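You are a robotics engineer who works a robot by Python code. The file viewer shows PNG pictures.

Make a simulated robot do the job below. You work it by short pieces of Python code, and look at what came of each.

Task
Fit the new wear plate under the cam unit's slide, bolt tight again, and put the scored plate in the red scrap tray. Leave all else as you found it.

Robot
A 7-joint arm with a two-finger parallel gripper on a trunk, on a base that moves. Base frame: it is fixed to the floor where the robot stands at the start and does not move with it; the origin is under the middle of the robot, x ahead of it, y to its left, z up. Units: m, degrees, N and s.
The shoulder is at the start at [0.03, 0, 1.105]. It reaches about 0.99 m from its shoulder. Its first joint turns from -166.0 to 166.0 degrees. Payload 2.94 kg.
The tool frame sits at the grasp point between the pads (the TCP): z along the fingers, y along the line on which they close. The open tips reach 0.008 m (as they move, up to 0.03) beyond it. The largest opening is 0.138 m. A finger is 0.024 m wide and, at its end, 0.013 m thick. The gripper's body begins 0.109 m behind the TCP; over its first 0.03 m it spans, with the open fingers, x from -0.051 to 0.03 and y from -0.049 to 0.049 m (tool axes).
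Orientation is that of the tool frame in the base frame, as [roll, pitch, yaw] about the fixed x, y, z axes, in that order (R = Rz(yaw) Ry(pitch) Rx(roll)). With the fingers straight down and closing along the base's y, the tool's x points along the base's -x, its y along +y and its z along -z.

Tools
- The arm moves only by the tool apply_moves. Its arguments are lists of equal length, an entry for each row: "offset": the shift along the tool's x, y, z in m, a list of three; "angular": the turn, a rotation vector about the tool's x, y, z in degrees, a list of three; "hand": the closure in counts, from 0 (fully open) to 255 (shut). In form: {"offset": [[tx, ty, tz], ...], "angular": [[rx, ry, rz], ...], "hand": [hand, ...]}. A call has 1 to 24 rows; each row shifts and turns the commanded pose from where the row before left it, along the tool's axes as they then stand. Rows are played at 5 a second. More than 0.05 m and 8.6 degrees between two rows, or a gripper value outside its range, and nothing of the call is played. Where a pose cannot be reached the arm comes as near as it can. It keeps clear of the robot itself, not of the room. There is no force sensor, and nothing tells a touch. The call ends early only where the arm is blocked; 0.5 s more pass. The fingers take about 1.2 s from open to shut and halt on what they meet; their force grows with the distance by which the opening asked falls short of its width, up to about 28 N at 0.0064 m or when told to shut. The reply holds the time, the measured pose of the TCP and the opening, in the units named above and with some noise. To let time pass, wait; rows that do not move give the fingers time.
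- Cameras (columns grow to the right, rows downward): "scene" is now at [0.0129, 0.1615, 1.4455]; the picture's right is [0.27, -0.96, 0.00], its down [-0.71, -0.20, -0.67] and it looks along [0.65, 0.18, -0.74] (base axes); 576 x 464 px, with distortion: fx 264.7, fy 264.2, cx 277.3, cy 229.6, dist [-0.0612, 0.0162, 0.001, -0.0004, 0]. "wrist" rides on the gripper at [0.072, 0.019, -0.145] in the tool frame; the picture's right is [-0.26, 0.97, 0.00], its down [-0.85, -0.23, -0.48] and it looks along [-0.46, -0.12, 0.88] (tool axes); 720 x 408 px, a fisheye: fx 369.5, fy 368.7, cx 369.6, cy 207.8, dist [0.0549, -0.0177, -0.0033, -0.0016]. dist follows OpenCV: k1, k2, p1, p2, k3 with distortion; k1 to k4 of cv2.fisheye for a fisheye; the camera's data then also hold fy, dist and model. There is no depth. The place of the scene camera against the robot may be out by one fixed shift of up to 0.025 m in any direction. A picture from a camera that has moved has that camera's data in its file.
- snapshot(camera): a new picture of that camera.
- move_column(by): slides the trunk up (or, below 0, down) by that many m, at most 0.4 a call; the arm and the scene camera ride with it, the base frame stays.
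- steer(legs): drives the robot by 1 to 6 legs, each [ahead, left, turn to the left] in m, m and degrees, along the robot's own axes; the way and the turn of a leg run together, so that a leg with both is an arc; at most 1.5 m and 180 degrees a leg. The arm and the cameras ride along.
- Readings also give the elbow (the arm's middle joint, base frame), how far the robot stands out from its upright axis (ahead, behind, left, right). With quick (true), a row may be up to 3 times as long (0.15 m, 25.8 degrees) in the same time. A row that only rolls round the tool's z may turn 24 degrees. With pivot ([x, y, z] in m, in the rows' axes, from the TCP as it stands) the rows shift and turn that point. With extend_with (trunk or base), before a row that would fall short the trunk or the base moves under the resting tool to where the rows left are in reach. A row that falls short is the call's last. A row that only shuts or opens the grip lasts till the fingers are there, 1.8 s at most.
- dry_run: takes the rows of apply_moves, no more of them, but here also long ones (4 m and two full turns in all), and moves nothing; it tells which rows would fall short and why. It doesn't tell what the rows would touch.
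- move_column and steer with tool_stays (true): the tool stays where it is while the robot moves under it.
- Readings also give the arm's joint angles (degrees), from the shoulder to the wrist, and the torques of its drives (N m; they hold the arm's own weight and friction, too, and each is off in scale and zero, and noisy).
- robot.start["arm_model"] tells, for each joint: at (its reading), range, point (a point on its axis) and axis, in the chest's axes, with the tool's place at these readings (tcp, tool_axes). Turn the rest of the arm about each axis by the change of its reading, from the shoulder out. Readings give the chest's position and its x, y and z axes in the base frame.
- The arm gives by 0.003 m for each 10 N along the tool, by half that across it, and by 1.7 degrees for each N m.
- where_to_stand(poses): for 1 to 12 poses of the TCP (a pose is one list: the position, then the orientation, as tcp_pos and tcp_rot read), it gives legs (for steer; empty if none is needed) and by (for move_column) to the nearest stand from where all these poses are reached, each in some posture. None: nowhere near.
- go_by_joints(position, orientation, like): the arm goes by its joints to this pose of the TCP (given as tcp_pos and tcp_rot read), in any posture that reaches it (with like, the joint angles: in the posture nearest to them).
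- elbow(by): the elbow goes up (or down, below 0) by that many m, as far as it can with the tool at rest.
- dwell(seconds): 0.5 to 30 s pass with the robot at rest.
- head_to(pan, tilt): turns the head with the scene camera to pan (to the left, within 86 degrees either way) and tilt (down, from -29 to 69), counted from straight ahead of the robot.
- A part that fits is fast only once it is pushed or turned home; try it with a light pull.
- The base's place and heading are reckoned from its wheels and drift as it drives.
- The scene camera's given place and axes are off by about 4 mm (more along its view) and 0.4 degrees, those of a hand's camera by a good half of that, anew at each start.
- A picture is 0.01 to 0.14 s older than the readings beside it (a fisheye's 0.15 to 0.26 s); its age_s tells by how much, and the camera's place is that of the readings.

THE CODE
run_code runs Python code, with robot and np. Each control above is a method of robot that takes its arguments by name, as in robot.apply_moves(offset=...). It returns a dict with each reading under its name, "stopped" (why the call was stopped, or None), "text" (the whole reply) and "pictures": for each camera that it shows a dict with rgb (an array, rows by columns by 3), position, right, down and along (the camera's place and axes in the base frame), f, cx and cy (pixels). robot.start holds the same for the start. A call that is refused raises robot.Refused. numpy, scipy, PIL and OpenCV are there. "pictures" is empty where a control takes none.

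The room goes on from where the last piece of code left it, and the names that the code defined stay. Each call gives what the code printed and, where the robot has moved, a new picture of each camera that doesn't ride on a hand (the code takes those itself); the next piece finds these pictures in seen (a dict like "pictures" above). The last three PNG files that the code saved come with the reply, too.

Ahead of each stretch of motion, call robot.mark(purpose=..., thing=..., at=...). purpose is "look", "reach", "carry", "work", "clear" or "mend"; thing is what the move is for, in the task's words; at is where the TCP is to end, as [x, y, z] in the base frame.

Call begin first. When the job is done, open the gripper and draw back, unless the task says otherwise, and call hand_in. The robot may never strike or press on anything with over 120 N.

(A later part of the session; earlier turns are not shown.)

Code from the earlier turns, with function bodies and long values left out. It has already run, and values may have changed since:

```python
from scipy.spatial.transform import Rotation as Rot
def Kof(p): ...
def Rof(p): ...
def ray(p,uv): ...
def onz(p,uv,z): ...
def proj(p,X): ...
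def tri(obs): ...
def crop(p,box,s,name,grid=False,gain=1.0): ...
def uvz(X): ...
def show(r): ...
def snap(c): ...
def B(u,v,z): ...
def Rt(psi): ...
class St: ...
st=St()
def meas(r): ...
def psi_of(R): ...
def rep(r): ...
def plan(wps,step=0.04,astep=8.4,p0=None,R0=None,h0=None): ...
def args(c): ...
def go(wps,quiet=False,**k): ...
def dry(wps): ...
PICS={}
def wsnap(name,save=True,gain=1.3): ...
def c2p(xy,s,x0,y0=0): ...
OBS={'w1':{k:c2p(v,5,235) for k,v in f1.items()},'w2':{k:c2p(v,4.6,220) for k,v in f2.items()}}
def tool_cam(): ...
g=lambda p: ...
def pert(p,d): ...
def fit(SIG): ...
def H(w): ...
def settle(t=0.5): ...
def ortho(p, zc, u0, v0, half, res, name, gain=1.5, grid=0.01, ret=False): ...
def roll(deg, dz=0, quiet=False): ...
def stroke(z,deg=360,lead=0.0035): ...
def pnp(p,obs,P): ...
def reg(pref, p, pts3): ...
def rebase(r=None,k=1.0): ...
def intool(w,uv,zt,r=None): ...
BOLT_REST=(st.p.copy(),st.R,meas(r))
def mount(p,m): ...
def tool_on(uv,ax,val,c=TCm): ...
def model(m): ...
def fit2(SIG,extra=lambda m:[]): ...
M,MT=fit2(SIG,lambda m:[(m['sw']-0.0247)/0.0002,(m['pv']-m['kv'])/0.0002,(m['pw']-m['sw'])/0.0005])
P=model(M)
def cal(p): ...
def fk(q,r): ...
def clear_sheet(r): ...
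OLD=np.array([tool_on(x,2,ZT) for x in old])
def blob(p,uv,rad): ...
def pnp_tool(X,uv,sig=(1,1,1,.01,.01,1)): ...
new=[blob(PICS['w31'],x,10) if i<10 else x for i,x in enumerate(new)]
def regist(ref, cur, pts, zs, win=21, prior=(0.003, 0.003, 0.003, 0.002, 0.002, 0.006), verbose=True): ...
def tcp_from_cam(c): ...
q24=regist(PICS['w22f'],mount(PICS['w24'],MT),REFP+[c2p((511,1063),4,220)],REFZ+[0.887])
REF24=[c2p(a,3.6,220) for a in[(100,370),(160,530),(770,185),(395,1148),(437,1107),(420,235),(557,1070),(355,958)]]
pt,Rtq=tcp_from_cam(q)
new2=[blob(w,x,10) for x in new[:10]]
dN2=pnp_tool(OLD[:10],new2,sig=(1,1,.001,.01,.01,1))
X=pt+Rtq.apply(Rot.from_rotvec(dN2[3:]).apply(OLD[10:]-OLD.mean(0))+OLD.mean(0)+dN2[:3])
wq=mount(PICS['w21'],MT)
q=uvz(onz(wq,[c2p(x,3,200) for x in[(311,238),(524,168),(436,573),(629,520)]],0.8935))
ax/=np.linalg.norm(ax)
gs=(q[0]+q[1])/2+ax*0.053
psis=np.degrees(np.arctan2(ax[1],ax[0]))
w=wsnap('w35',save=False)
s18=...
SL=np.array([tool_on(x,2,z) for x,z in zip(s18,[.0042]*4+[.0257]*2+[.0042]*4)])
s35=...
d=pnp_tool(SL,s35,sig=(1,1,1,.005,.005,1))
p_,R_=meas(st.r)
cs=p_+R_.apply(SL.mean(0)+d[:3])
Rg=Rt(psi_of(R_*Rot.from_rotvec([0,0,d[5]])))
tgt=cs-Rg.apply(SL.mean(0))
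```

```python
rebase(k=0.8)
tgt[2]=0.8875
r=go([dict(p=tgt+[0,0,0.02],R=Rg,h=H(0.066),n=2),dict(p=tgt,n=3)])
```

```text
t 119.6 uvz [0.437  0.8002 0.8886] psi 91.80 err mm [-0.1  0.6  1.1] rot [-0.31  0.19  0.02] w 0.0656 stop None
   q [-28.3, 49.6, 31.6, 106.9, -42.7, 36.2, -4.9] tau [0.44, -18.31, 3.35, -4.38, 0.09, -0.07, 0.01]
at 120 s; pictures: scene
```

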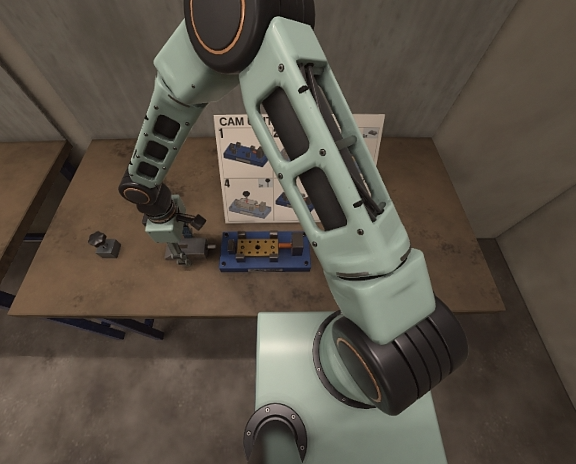

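```python
r=go([dict(p=st.p+B(0,0,-0.001),h=H(0.056),n=1),dict(h=255,n=1)])
wA=wsnap('w36',save=False); crop(wA,(220,0,560,320),3.5,'b.png',grid=20,gain=1.5)
robot.mark(purpose='carry',thing='slide of the cam unit back onto the new plate',at=B(0.4305,0.602,0.93).tolist())
r=go([dict(p=st.p+B(0,0,0.003),n=1),dict(p=st.p+B(0,0,0.009),n=1),dict(p=st.p+B(0,0,0.066),n=6),dict(p=st.p+B(0,0,0.072),n=1),dict(p=st.p+B(0,0,0.075),n=1)])
wB=wsnap('w37',save=False); crop(wB,(220,0,560,320),3.5,'a.png',grid=20,gain=1.5)
```

```text
t 120.9 uvz [0.437  0.7993 0.8894] psi 92.30 err mm [-0.1 -0.3  2.9] rot [-0.09 -0.2   0.53] w 0.0503 stop None
   q [-28.3, 49.5, 31.7, 107.0, -42.9, 36.1, -5.2] tau [-0.12, -16.39, 2.31, -3.66, -0.11, -0.43, 0.26]
t 123.2 uvz [0.4386 0.7994 0.9612] psi 92.30 err mm [ 1.6 -0.2 -0.3] rot [-0.1  -0.1   0.53] w 0.0503 stop None
   q [-23.9, 41.6, 37.8, 107.7, -36.4, 43.4, -10.1] tau [0.43, -22.01, 5.1, -8.38, 0.09, 0.12, 0.05]
at 123 s; pictures: scene, b.png, a.png
```

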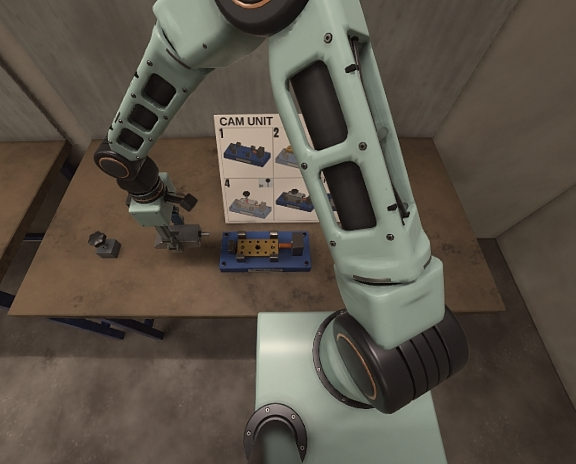

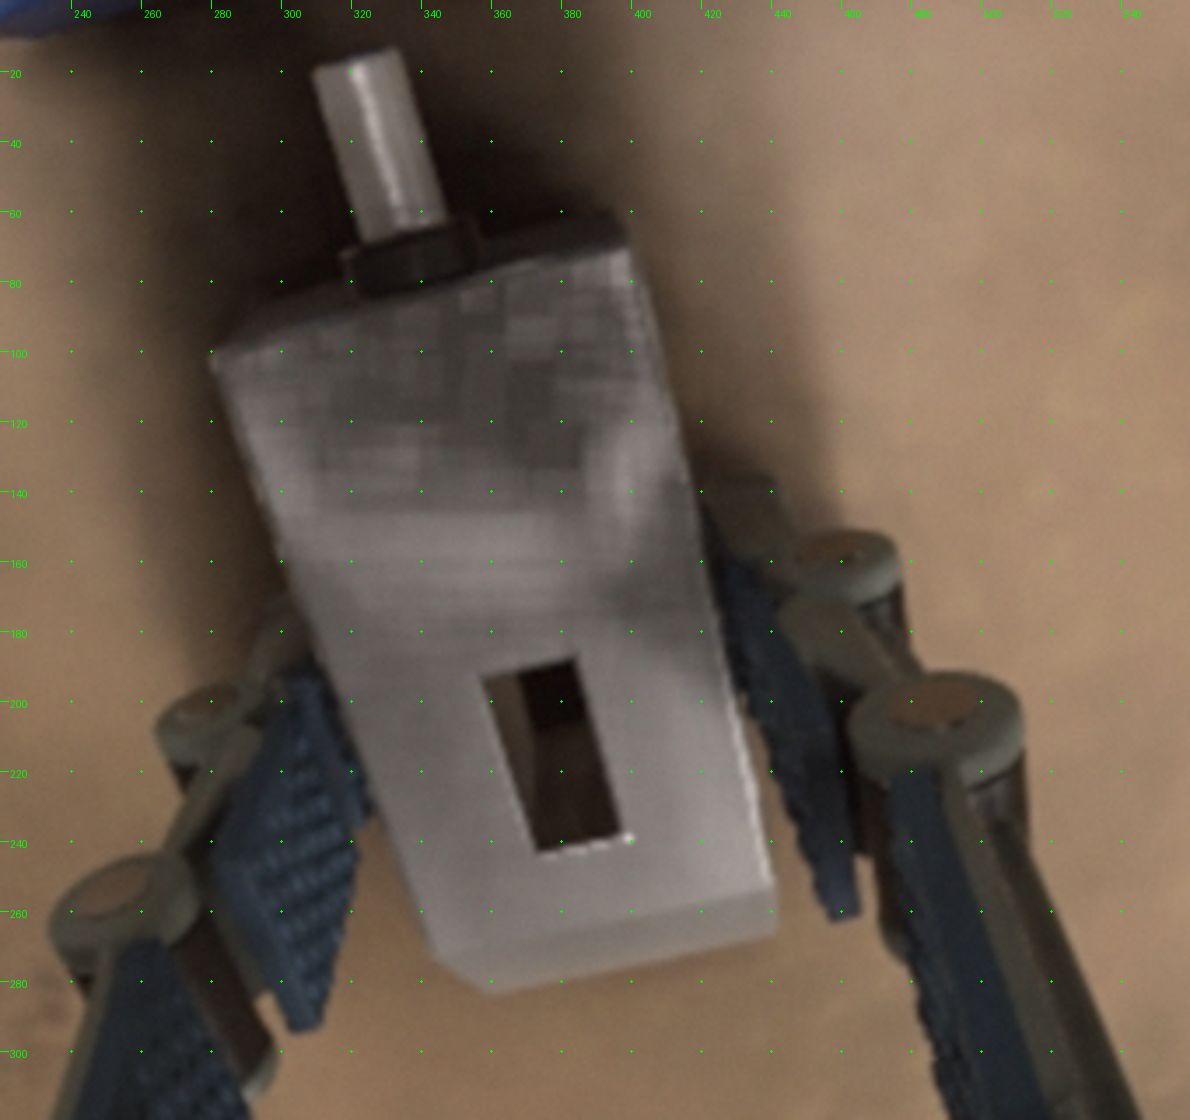

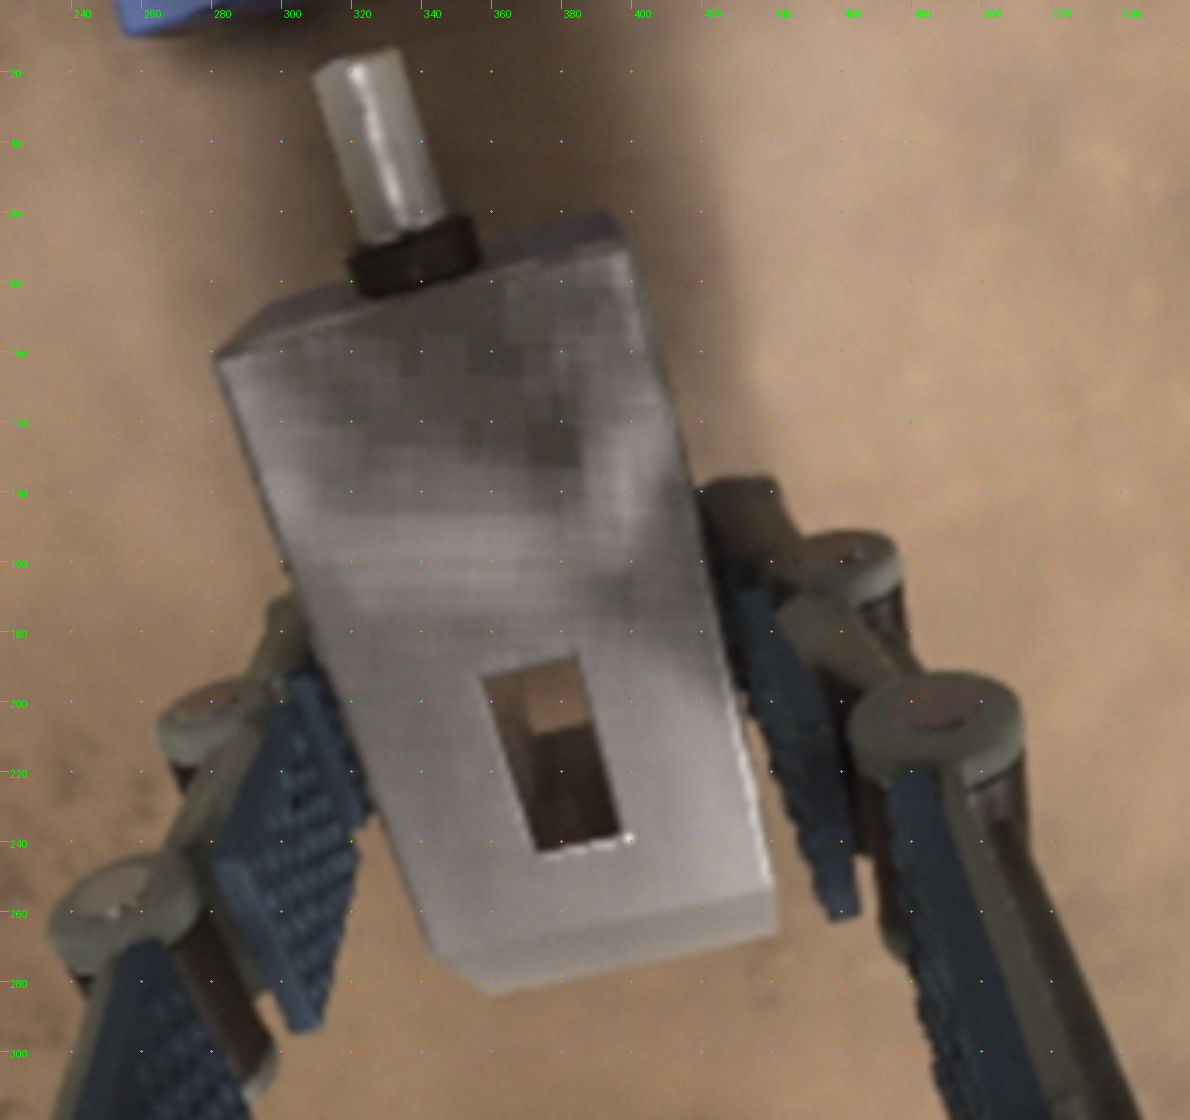

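```python
s37=[c2p(x,3.5,220) for x in [(214,361),(630,240),(435,956),(775,886),(489,997),(779,932),(480,676),(578,653),(622,833),(537,854)]]
dS=pnp_tool(SL,s37,sig=(1,1,1,.01,.01,1))
def smooth(p1,n,R1=None):
    p0,R0=st.p.copy(),st.R; out=[]
    for i in range(1,n+1):
        s=(1-np.cos(np.pi*i/n))/2; wp=dict(p=p0+(p1-p0)*s,n=1)
        if R1 is not None: wp['R']=R0*Rot.from_rotvec((R0.inv()*R1).as_rotvec()*s)
        out.append(wp)
    return out
# where the slide stood at first, by the picture of the first grip
p18,R18=tcp_from_cam(PICS['w18f']); print('first grip',uvz(p18),psi_of(R18))
HOME=p18+R18.apply(SL); print(uvz(HOME))
rebase(k=0.7)
Rg=Rt(90.0+np.degrees(dS[5])); tg=HOME.mean(0)-Rg.apply(SL.mean(0)+dS[:3]); print('seat tcp',uvz(tg),psi_of(Rg))
r=go(smooth(np.array([tg[0],tg[1],0.961]),13,Rg)+[dict(n=2)])
w=wsnap('w38',save=False); crop(w,(220,0,560,320),3.5,'a.png',grid=20,gain=1.5)
```

```text
shift mm [ 0.2104  0.244  -3.8953] deg [ 0.286  -0.2022  0.1659] rms px 0.37556160361424956
first grip [[0.4299 0.6023 0.9349]] 89.91492989635532
[[0.4553 0.5496 0.9307]
 [0.4065 0.5491 0.9308]
 [0.4552 0.6373 0.9306]
 [0.4065 0.6383 0.9307]
 [0.456  0.6643 0.9091]
 [0.406  0.6638 0.9091]
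 [0.4368 0.5967 0.9307]
 [0.4246 0.5973 0.9307]
 [0.4254 0.6243 0.9307]
 [0.437  0.6245 0.9307]]
seat tcp [[0.4302 0.6025 0.931 ]] 90.16586428271808
t 126.7 uvz [0.4294 0.6022 0.9627] psi 90.00 err mm [-0.8 -0.3  1.7] rot [-0.2   0.1  -0.17] w 0.0503 stop None
   q [0.7, 25.8, 37.9, 135.7, -34.9, 28.1, -24.1] tau [-0.17, -15.26, 3.15, -5.46, -0.03, 0.0, 0.11]
at 127 s; pictures: scene, a.png
```

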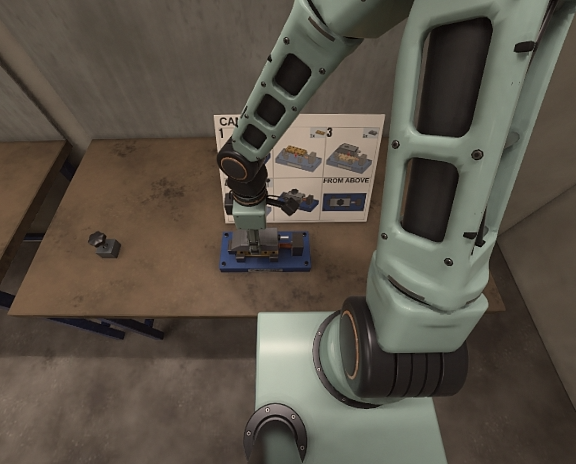

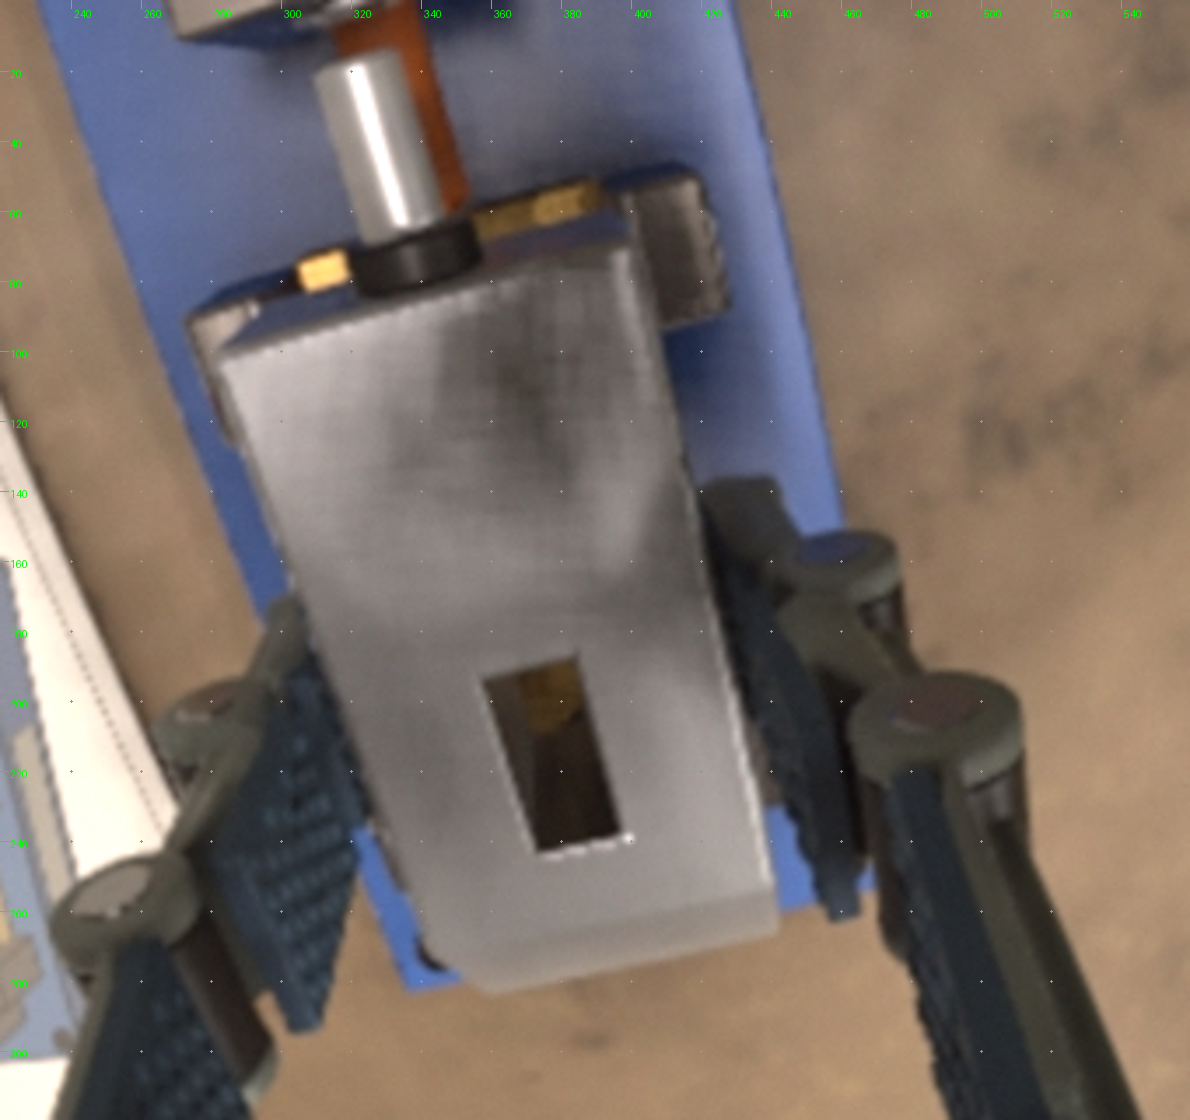

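```python
RP=[c2p(a,4,220) for a in[(218,348),(795,180),(830,338),(471,1113),(208,31),(240,330)]]
q=regist(PICS['w22f'],mount(PICS['w38'],MT),RP,[.915,.915,.915,.887,.9376,.91])
pt,Rtq=tcp_from_cam(q); print('tcp by sight',uvz(pt),psi_of(Rtq),'want',uvz(tg))
ob={'cBL':c2p((408,993),3.5,220),'dB':c2p((180,40),3.5,220)}
for k,z in(('cBL',M['zb']),('dB',M['dz'])): print(k,uvz(onz(mount(PICS['w38'],MT),[ob[k]],z))-uvz(P[k]), uvz(onz(PICS['w18f'],[OBS['w18'][k]],z))-uvz(P[k]))
```

```text
0 [0.4699 0.55   0.915 ] seen off mm -0.9 0.5 score 0.97
1 [0.3914 0.5495 0.915 ] seen off mm -1.3 0.5 score 0.96
2 [0.3917 0.5708 0.915 ] seen off mm -0.7 0.5 score 0.61
3 [0.4849 0.702  0.887 ] seen off mm -0.5 0.9 score 0.99
4 [0.4523 0.5126 0.9376] seen off mm 3.7 -3.1 score 0.91
5 [0.4676 0.5491 0.91  ] seen off mm -0.9 0.5 score 0.98
res [ 0.4  0.2  0.2 11.5  0.3]
tcp by sight [[0.4294 0.6042 0.9608]] 90.01298333238168 want [[0.4302 0.6025 0.931 ]]
cBL [[-0.0002  0.0007  0.    ]] [[ 0.0001 -0.0005  0.    ]]
dB [[-0.001   0.0004  0.    ]] [[0.     0.0001 0.    ]]
at 127 s; pictures: none, as the robot has not moved
```

```python
c0=mount(PICS['w38'],MT); print('tcp from given camera',uvz(tcp_from_cam(c0)[0]))
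RP=[c2p(a,4,220) for a in[(218,348),(795,180),(471,1113),(240,330)]]
q=regist(PICS['w22f'],c0,RP,[.915,.915,.887,.91],prior=(.002,.002,.001,.002,.002,.006))
pt,Rtq=tcp_from_cam(q); print('tcp by sight',uvz(pt),psi_of(Rtq),'want',uvz(tg))
now=pt+Rtq.apply(Rot.from_rotvec(dS[3:]).apply(SL-SL.mean(0))+SL.mean(0)+dS[:3]); print((uvz(now)-uvz(HOME))*1000)
print(uvz(tcp_from_cam(mount(PICS['w18'],MT))[0]),uvz(tcp_from_cam(mount(PICS['w22'],MT))[0]),uvz(tcp_from_cam(PICS['w22f'])[0]))
```

```text
tcp from given camera [[0.4284 0.6044 0.9622]]
0 [0.4699 0.55   0.915 ] seen off mm -0.9 0.5 score 0.97
1 [0.3914 0.5495 0.915 ] seen off mm -1.3 0.5 score 0.96
2 [0.4849 0.702  0.887 ] seen off mm -0.5 0.9 score 0.99
3 [0.4676 0.5491 0.91  ] seen off mm -0.9 0.5 score 0.98
res [0.1 0.2 0.2 0.1]
tcp by sight [[0.4294 0.604  0.9615]] 90.0332935455055 want [[0.4302 0.6025 0.931 ]]
[[-0.8195  1.4311 30.5478]
 [-0.8196  1.471  30.3062]
 [-0.7475  1.4312 30.5666]
 [-0.7464  1.471  30.3258]
 [-0.6191  1.4352 30.5767]
 [-0.6192  1.476  30.3292]
 [-0.7807  1.4462 30.4669]
 [-0.7802  1.4562 30.4065]
 [-0.758   1.4556 30.4162]
 [-0.7579  1.446  30.474 ]]
[[0.4297 0.6019 0.9347]] [[0.4305 0.6053 0.965 ]] [[0.4297 0.6056 0.9647]]
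at 127 s; pictures: none, as the robot has not moved
```

```python
p0=st.p+B(0.0007,-0.0012,0)
r=go([dict(p=p0+B(0,0,-0.004),R=Rt(90.2),n=1),dict(p=p0+B(0,0,-0.024),n=4),dict(p=p0+B(0,0,-0.0325),n=3),dict(n=2)])
w=wsnap('w39',save=False); crop(w,(220,0,560,320),3.5,'a.png',grid=20,gain=1.5)
R18P=[c2p(a,3.5,220) for a in[(140,368),(198,508),(730,198),(405,1078),(441,1034),(552,990),(390,990)]]
q=regist(PICS['w18f'],mount(w,MT),R18P,[.915,.915,.915,.887,.887,.915,.915],prior=(.002,.002,.002,.002,.002,.006))
pt,Rtq=tcp_from_cam(q); print('tcp by sight',uvz(pt),psi_of(Rtq),'want',uvz(tg))
```

```text
t 128.7 uvz [0.4325 0.6025 0.9315] psi 90.10 err mm [1.6 1.1 3. ] rot [-0.2 -0.  -0.1] w 0.0503 stop None
   q [-3.8, 30.9, 32.5, 135.5, -43.4, 23.8, -16.8] tau [0.89, -13.81, 3.21, -4.42, 0.16, 0.08, -0.04]
0 [0.4706 0.5499 0.915 ] seen off mm 0.7 -0.1 score 0.97
1 [0.47   0.5706 0.915 ] seen off mm 0.7 -0.1 score 0.97
2 [0.3916 0.5496 0.915 ] seen off mm 0.1 -0.3 score 0.93
3 [0.4851 0.7019 0.887 ] seen off mm 0.5 0.5 score 1.0
4 [0.4743 0.6921 0.887 ] seen off mm 0.5 0.5 score 0.98
5 [0.4447 0.6639 0.915 ] seen off mm 0.5 0.7 score 0.97
6 [0.4706 0.657  0.915 ] seen off mm 0.7 0.5 score 0.98
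res [0.2 0.1 0.1 0.2 0.1 0.2 0.1]
tcp by sight [[0.431  0.603  0.9315]] 90.17073798544101 want [[0.4302 0.6025 0.931 ]]
at 129 s; pictures: scene, a.png
```

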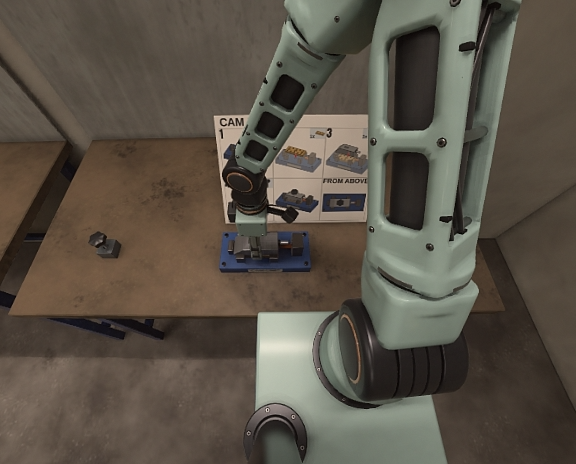

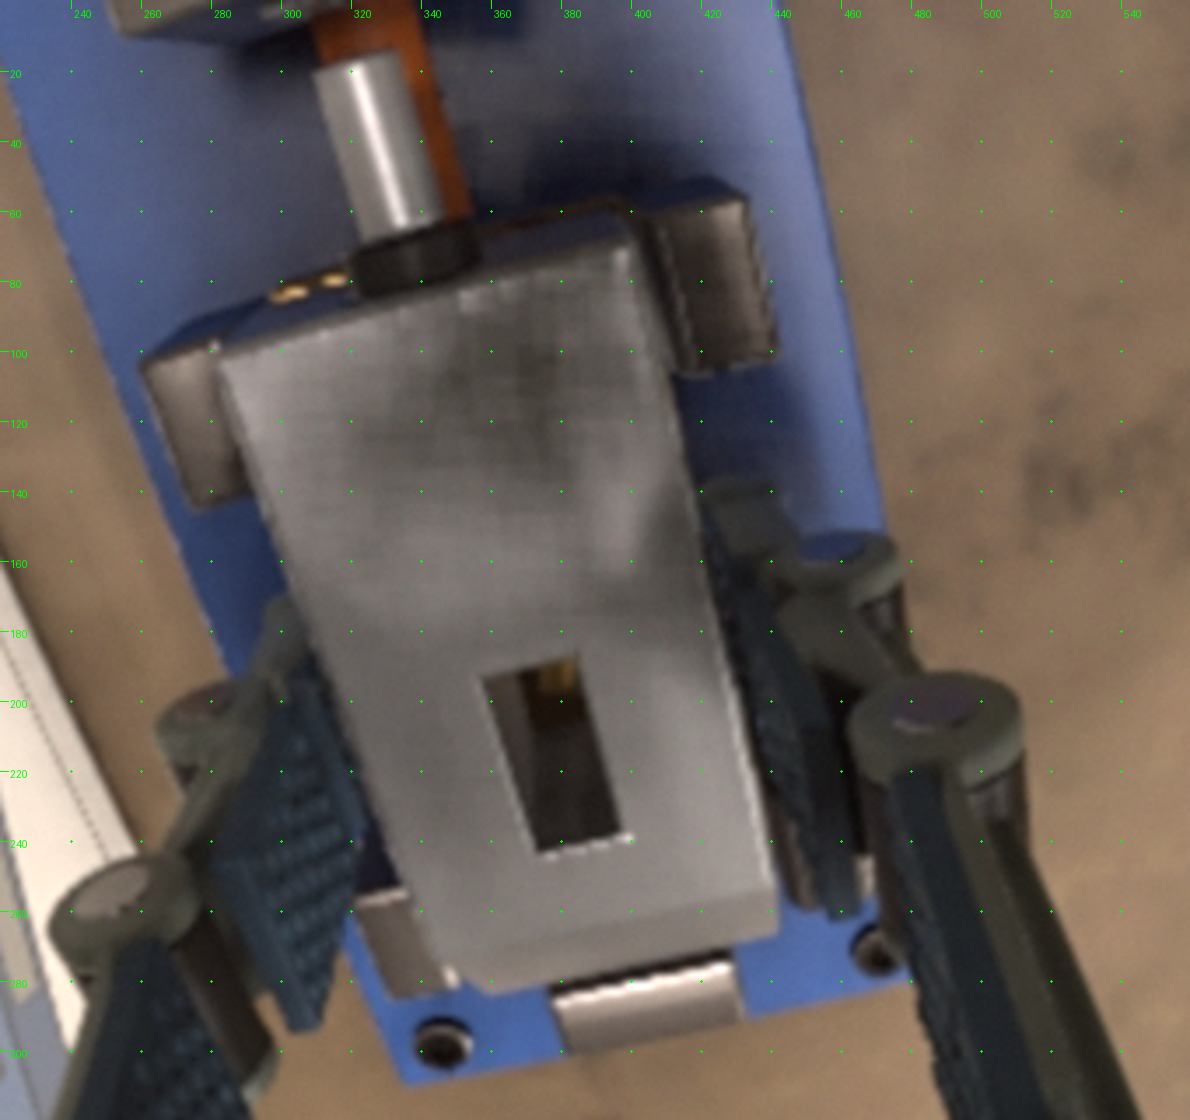

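```python
robot.mark(purpose='work',thing='slide of the cam unit (press home)',at=tg.tolist())
r=go([dict(p=st.p+B(-0.001,-0.0004,0),n=1),dict(p=st.p+B(-0.001,-0.0004,-0.003),n=1),dict(n=2)])
w=wsnap('w40',save=False)
q=regist(PICS['w18f'],mount(w,MT),R18P,[.915,.915,.915,.887,.887,.915,.915],prior=(.002,.002,.002,.002,.002,.006),verbose=False)
pt,Rtq=tcp_from_cam(q); print('tcp by sight',uvz(pt),psi_of(Rtq),'want',uvz(tg))
crop(w,(220,0,560,320),3.5,'a.png',grid=20,gain=1.5)
# the knob in its rest
w16=mount(PICS['w16'],MT)
for z in (0.935,0.94,0.945): print(z,uvz(onz(w16,[c2p(a,4,290,60) for a in[(335,362),(203,342),(470,385),(372,484),(245,457)]],z)))
print([uvz(x) for x in (BOLT_REST[0],BOLT_REST[2][0])])
```

```text
t 129.6 uvz [0.4323 0.6024 0.9315] psi 90.10 err mm [2.4 1.5 6. ] rot [-0.1 -0.  -0.1] w 0.0503 stop None
   q [-3.8, 30.9, 32.4, 135.5, -43.4, 23.8, -16.7] tau [0.26, -11.72, 0.95, -1.39, 0.11, 0.26, 0.27]
tcp by sight [[0.4309 0.6031 0.9314]] 90.0744981638486 want [[0.4302 0.6025 0.931 ]]
0.935 [[0.4383 1.0231 0.935 ]
 [0.452  1.0072 0.935 ]
 [0.4244 1.0398 0.935 ]
 [0.4472 1.0432 0.935 ]
 [0.4599 1.0263 0.935 ]]
0.94 [[0.4372 1.0218 0.94  ]
 [0.4505 1.0062 0.94  ]
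 [0.4236 1.038  0.94  ]
 [0.4459 1.0414 0.94  ]
 [0.4583 1.0248 0.94  ]]
0.945 [[0.4361 1.0204 0.945 ]
 [0.4491 1.0052 0.945 ]
 [0.4228 1.0363 0.945 ]
 [0.4446 1.0395 0.945 ]
 [0.4567 1.0234 0.945 ]]
[array([[0.4368, 1.0193, 0.952 ]]), array([[0.4372, 1.0214, 0.9525]])]
at 130 s; pictures: scene, a.png
```

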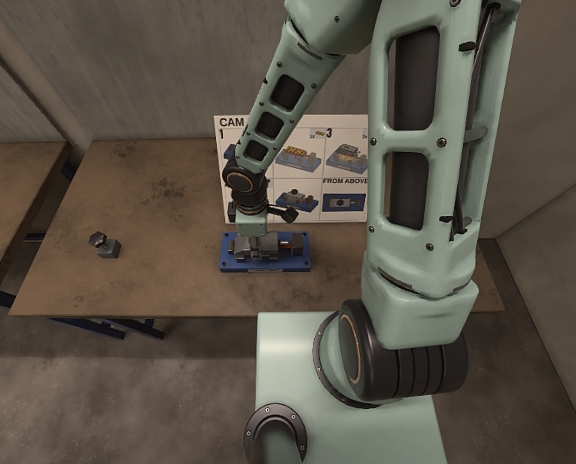

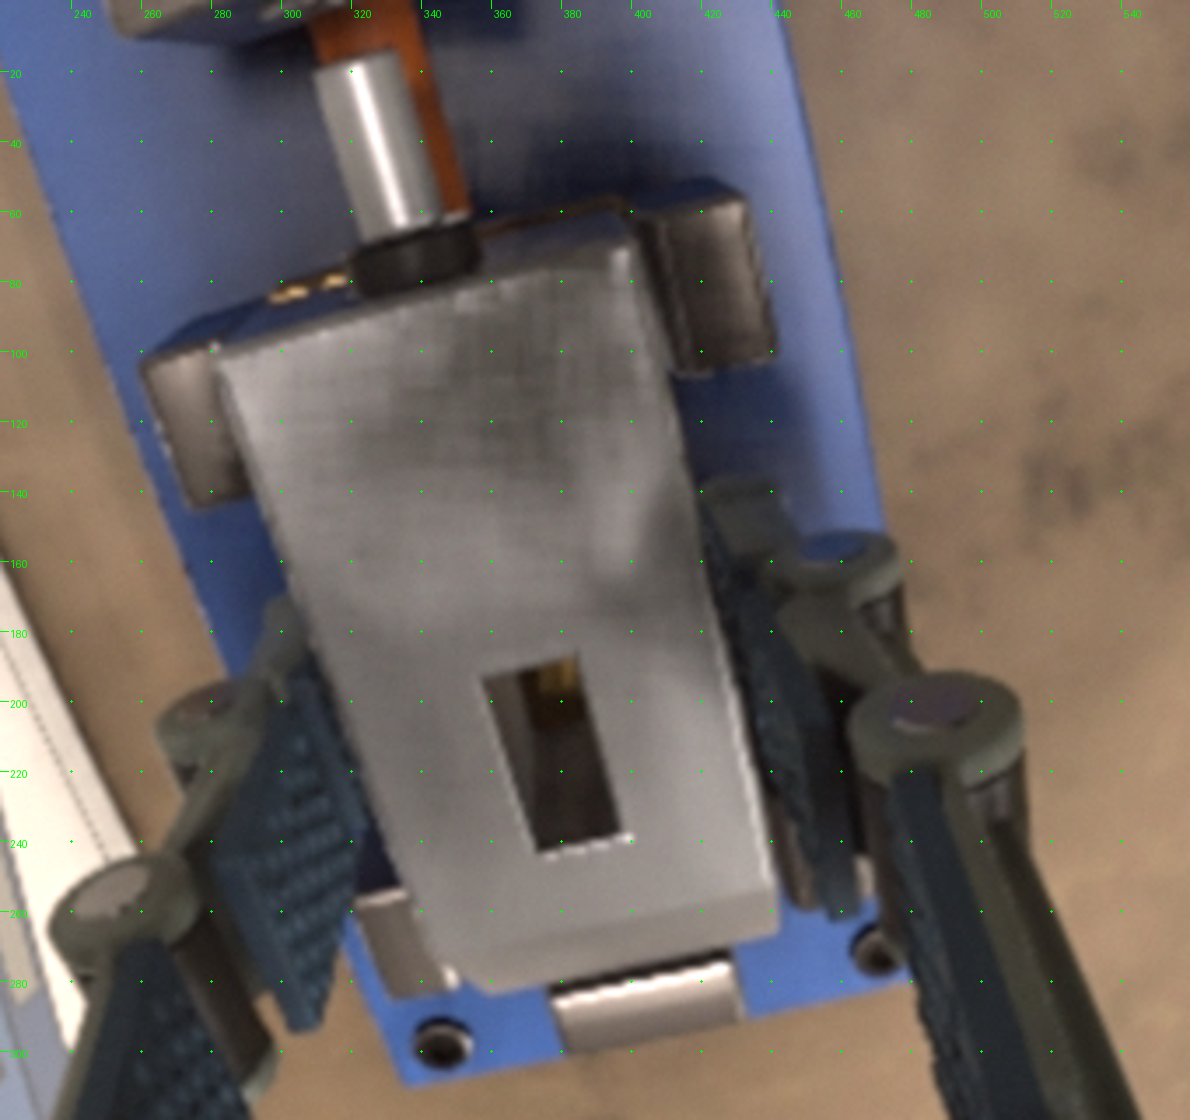

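```python
robot.mark(purpose='clear',thing='slide of the cam unit',at=B(0.431,0.603,0.99).tolist())
r=go([dict(p=st.p+B(0.001,0.001,0.005),h=H(0.066),n=1),dict(n=1),dict(p=st.p+B(0.001,0.001,0.065),n=2),dict(n=1)])
w=wsnap('w41',save=False); crop(w,(220,0,520,280),4,'b.png',grid=20,gain=1.5)
rebase(k=0.8)
robot.mark(purpose='reach',thing='bolt in its rest block',at=B(0.4372,1.0218,0.949).tolist())
r=go([dict(p=B(0.436,0.96,1.005),R=Rt(69),n=9),dict(p=B(0.4372,1.0218,0.995),R=Rt(65),n=3),dict(n=3)])
w=wsnap('w42',save=False); crop(w,(290,60,450,260),5,'a.png',grid=10,gain=1.8)
```

```text
t 131.1 uvz [0.4327 0.603  0.9923] psi 90.10 err mm [1.8 1.1 1.8] rot [-0.1 -0.  -0.1] w 0.0657 stop None
   q [7.3, 22.4, 44.9, 134.9, -30.3, 32.6, -28.4] tau [0.1, -9.59, 1.7, -4.31, 0.04, 0.0, -0.01]
t 134.1 uvz [0.4334 1.0213 0.995 ] psi 65.00 err mm [-3.8 -0.5  0. ] rot [ 0.05 -0.13 -0.  ] w 0.0657 stop None
   q [-51.5, 62.7, 31.5, 53.7, -29.7, 70.2, 13.1] tau [1.08, -24.85, 3.13, -6.47, 0.01, -0.07, 0.11]
at 134 s; pictures: scene, b.png, a.png
```

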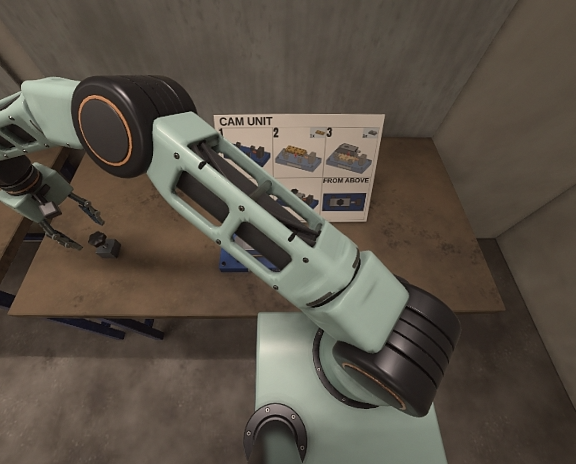

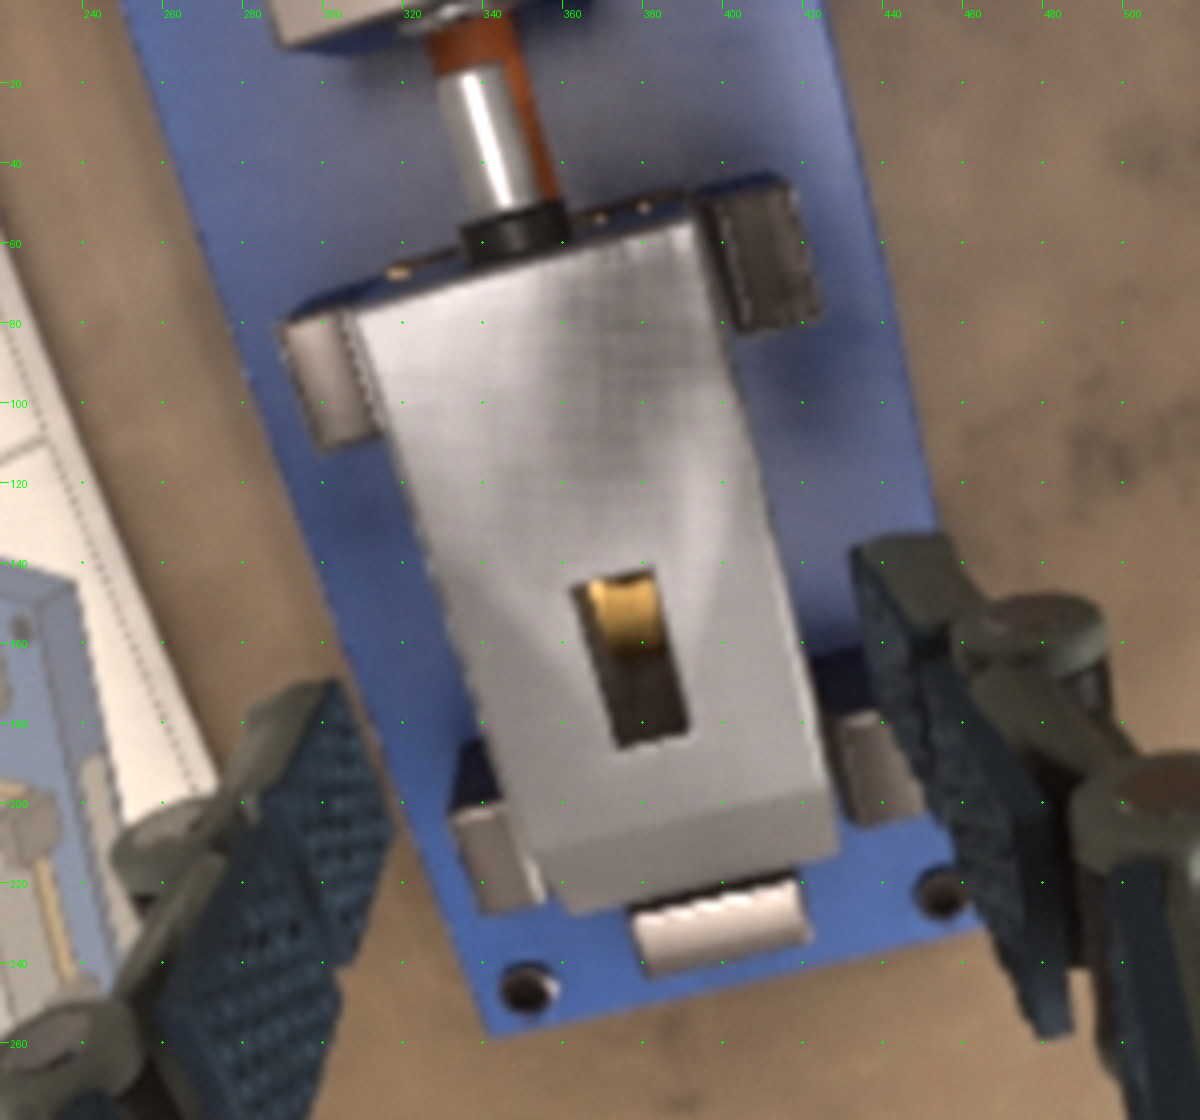

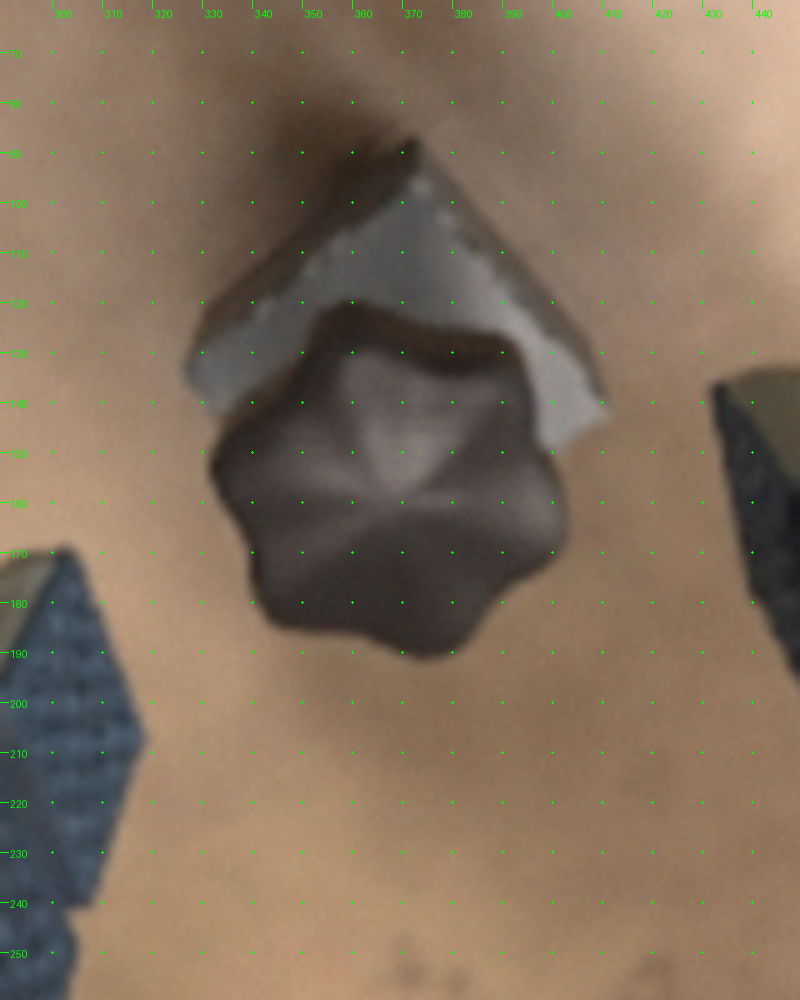

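```python
ref=[c2p(a,5,290,60) for a in[(195,635),(262,815),(475,858),(642,705)]]
cur=[c2p(a,5,290,60) for a in[(210,465),(265,618),(432,658),(568,530)]]
KN=np.array([tool_on(x,2,0.011) for x in ref]); print(KN,(KN[0]+KN[3])/2,np.linalg.norm(KN[0]-KN[3]))
d=pnp_tool(KN,cur,sig=(1,1,1,.005,.005,.03))
w=mount(PICS['w42'],MT)
for z in (0.936,0.94,0.944):
    q=uvz(onz(w,cur+[c2p((392,500),5,290,60)],z)); print(z,(q[0]+q[3])/2,np.linalg.norm(q[0]-q[3]),q[4])
for z in (0.886,0.89):
    q=uvz(onz(w,[c2p(a,5,290,60) for a in[(182,372),(420,175),(612,416)]],z)); print('block',z,(q[0]+q[2])/2,np.linalg.norm(q[0]-q[1]))
print(uvz(tcp_from_cam(w)[0]))
```

```text
[[ 0.0072 -0.0208  0.011 ]
 [-0.0132 -0.0206  0.011 ]
 [-0.0235 -0.0016  0.011 ]
 [-0.011   0.018   0.011 ]] [-0.0019 -0.0014  0.011 ] 0.04293049695582212
shift mm [ 0.1672 -2.9575 48.3921] deg [-0.054  -0.0459  0.9415] rms px 0.23393915853818234
0.936 [0.4372 1.0223 0.936 ] 0.04309641284976332 [0.4373 1.0227 0.936 ]
0.94 [0.4362 1.0211 0.94  ] 0.0422524243656862 [0.4363 1.0215 0.94  ]
0.944 [0.4352 1.02   0.944 ] 0.041408435881608696 [0.4353 1.0204 0.944 ]
block 0.886 [0.4386 1.025  0.886 ] 0.0443004043127278
block 0.89 [0.4378 1.0241 0.89  ] 0.04360344939217034
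[[0.4325 1.0226 0.9952]]
at 134 s; pictures: none, as the robot has not moved
```

```python
rebase(k=1.0)
tgt=st.p+st.R.apply([0.00016,-0.00287,0.047]); print(uvz(tgt))
r=go([dict(p=tgt+[0,0,0.022],R=Rt(65),h=H(0.06),n=1),dict(p=tgt,n=2),dict(h=255,n=1)])
w=wsnap('w43',save=False); crop(w,(290,60,450,260),5,'b.png',grid=10,gain=1.8)
assert 0.04<r['width']<0.045
robot.mark(purpose='carry',thing='bolt into the cam unit',at=B(0.431,0.6044,0.975).tolist())
r=go([dict(p=st.p+B(0,0,0.008),n=1),dict(p=st.p+B(0,0,0.045),n=2),dict(p=st.p+B(0,-0.004,0.075),n=1)])
w=wsnap('w44',save=False); crop(w,(290,60,450,260),5,'a.png',grid=10,gain=1.8)
```

```text
[[0.436 1.02  0.948]]
t 136.2 uvz [0.4382 1.019  0.9475] psi 65.00 err mm [ 2.2 -1.  -0.5] rot [ 0.04  0.31 -0.  ] w 0.0424 stop None
   q [-51.3, 66.4, 30.3, 54.3, -30.1, 65.9, 12.8] tau [0.77, -24.58, 3.49, -6.23, 0.04, 0.02, 0.06]
t 137.5 uvz [0.4396 1.0169 1.0214] psi 65.00 err mm [ 3.6  0.9 -1.6] rot [ 0.04  0.31 -0.  ] w 0.0424 stop None
   q [-50.1, 60.4, 32.7, 53.7, -29.1, 72.7, 12.2] tau [0.08, -24.42, 3.16, -7.13, 0.06, 0.08, 0.09]
at 137 s; pictures: scene, b.png, a.png
```

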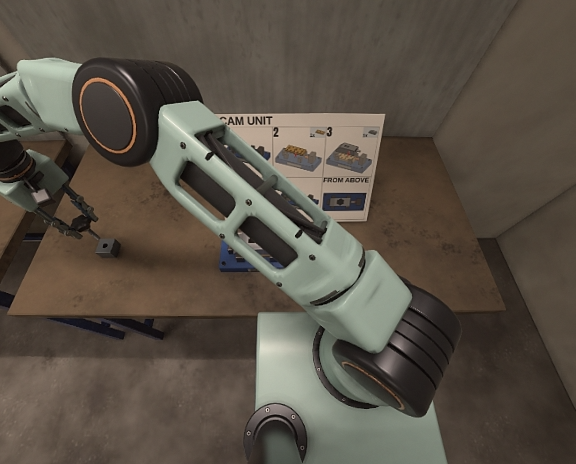

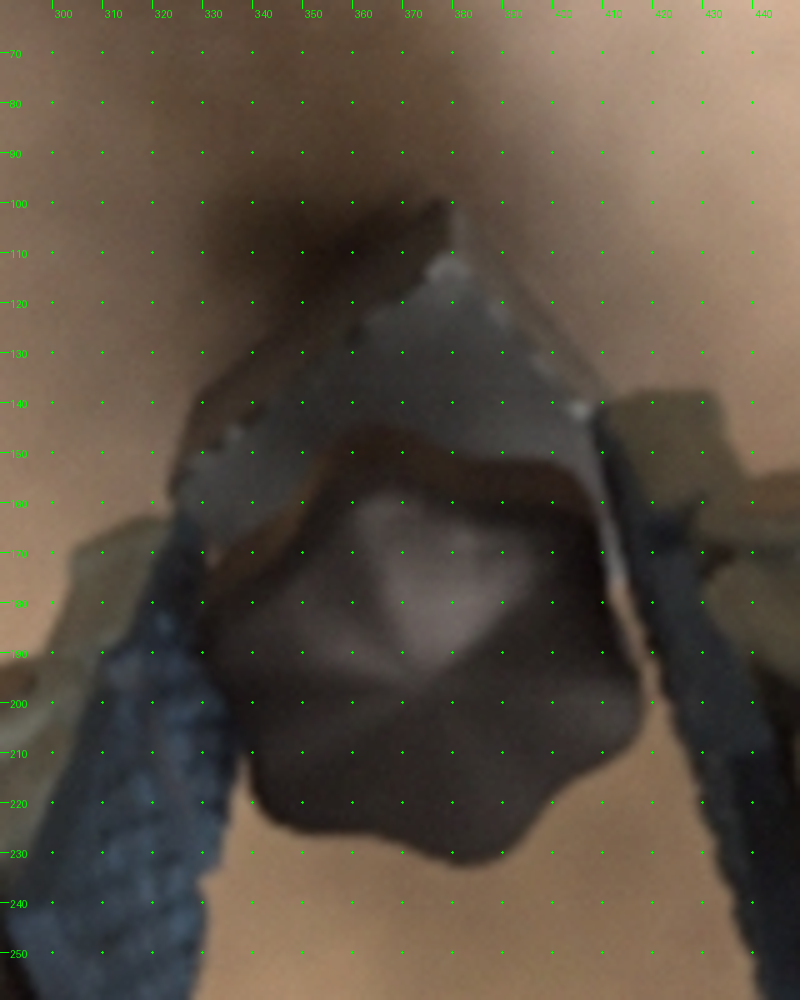

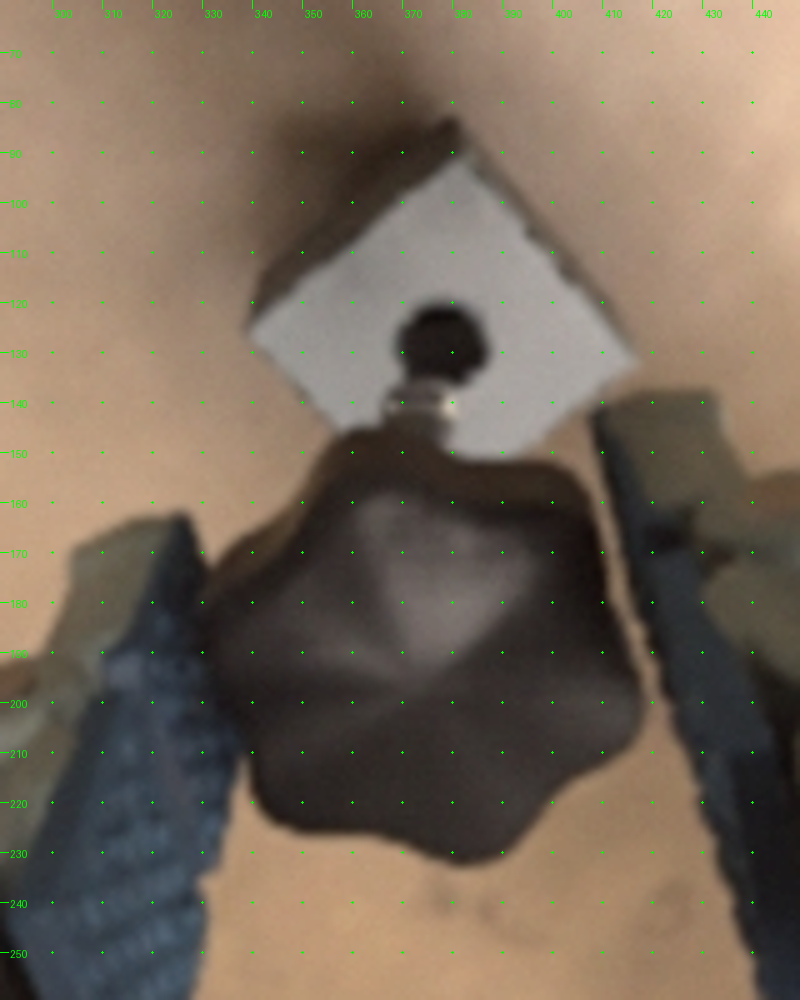

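```python
rebase(k=0.8)
wp=[dict(p=B(0.434,0.76,1.05),R=Rt(165),n=12),dict(p=B(0.4315,0.62,1.047),R=Rt(232),n=8),dict(p=B(0.4312,0.6044,1.035),R=Rt(240),n=2),dict(n=2)]
print(dry(wp)['text'])
r=go(wp); rep(settle())
w=wsnap('w45',save=False); crop(w,(330,100,410,180),13,'a.png',grid=5,gain=1.8); crop(w,(200,0,560,360),3,'b.png',grid=20,gain=1.5)
```

```text
every row is in reach
t 142.3 uvz [0.4303 0.6052 1.0363] psi -120.10 err mm [-0.9  0.8  1.3] rot [-0.05 -0.09 -0.1 ] w 0.0424 stop None
   q [36.2, 44.9, 86.7, 133.3, -55.3, 59.0, -154.0] tau [-0.02, -10.05, 5.27, -4.55, 0.12, 0.06, 0.12]
t 142.8 uvz [0.4303 0.6051 1.0365] psi -120.20 err mm [-0.9  0.7  1.5] rot [-0.05 -0.09 -0.2 ] w 0.0424 stop None
   q [36.2, 44.8, 86.7, 133.3, -55.3, 59.0, -154.0] tau [0.65, -9.95, 5.59, -4.17, 0.04, -0.06, 0.1]
at 143 s; pictures: scene, a.png, b.png
```

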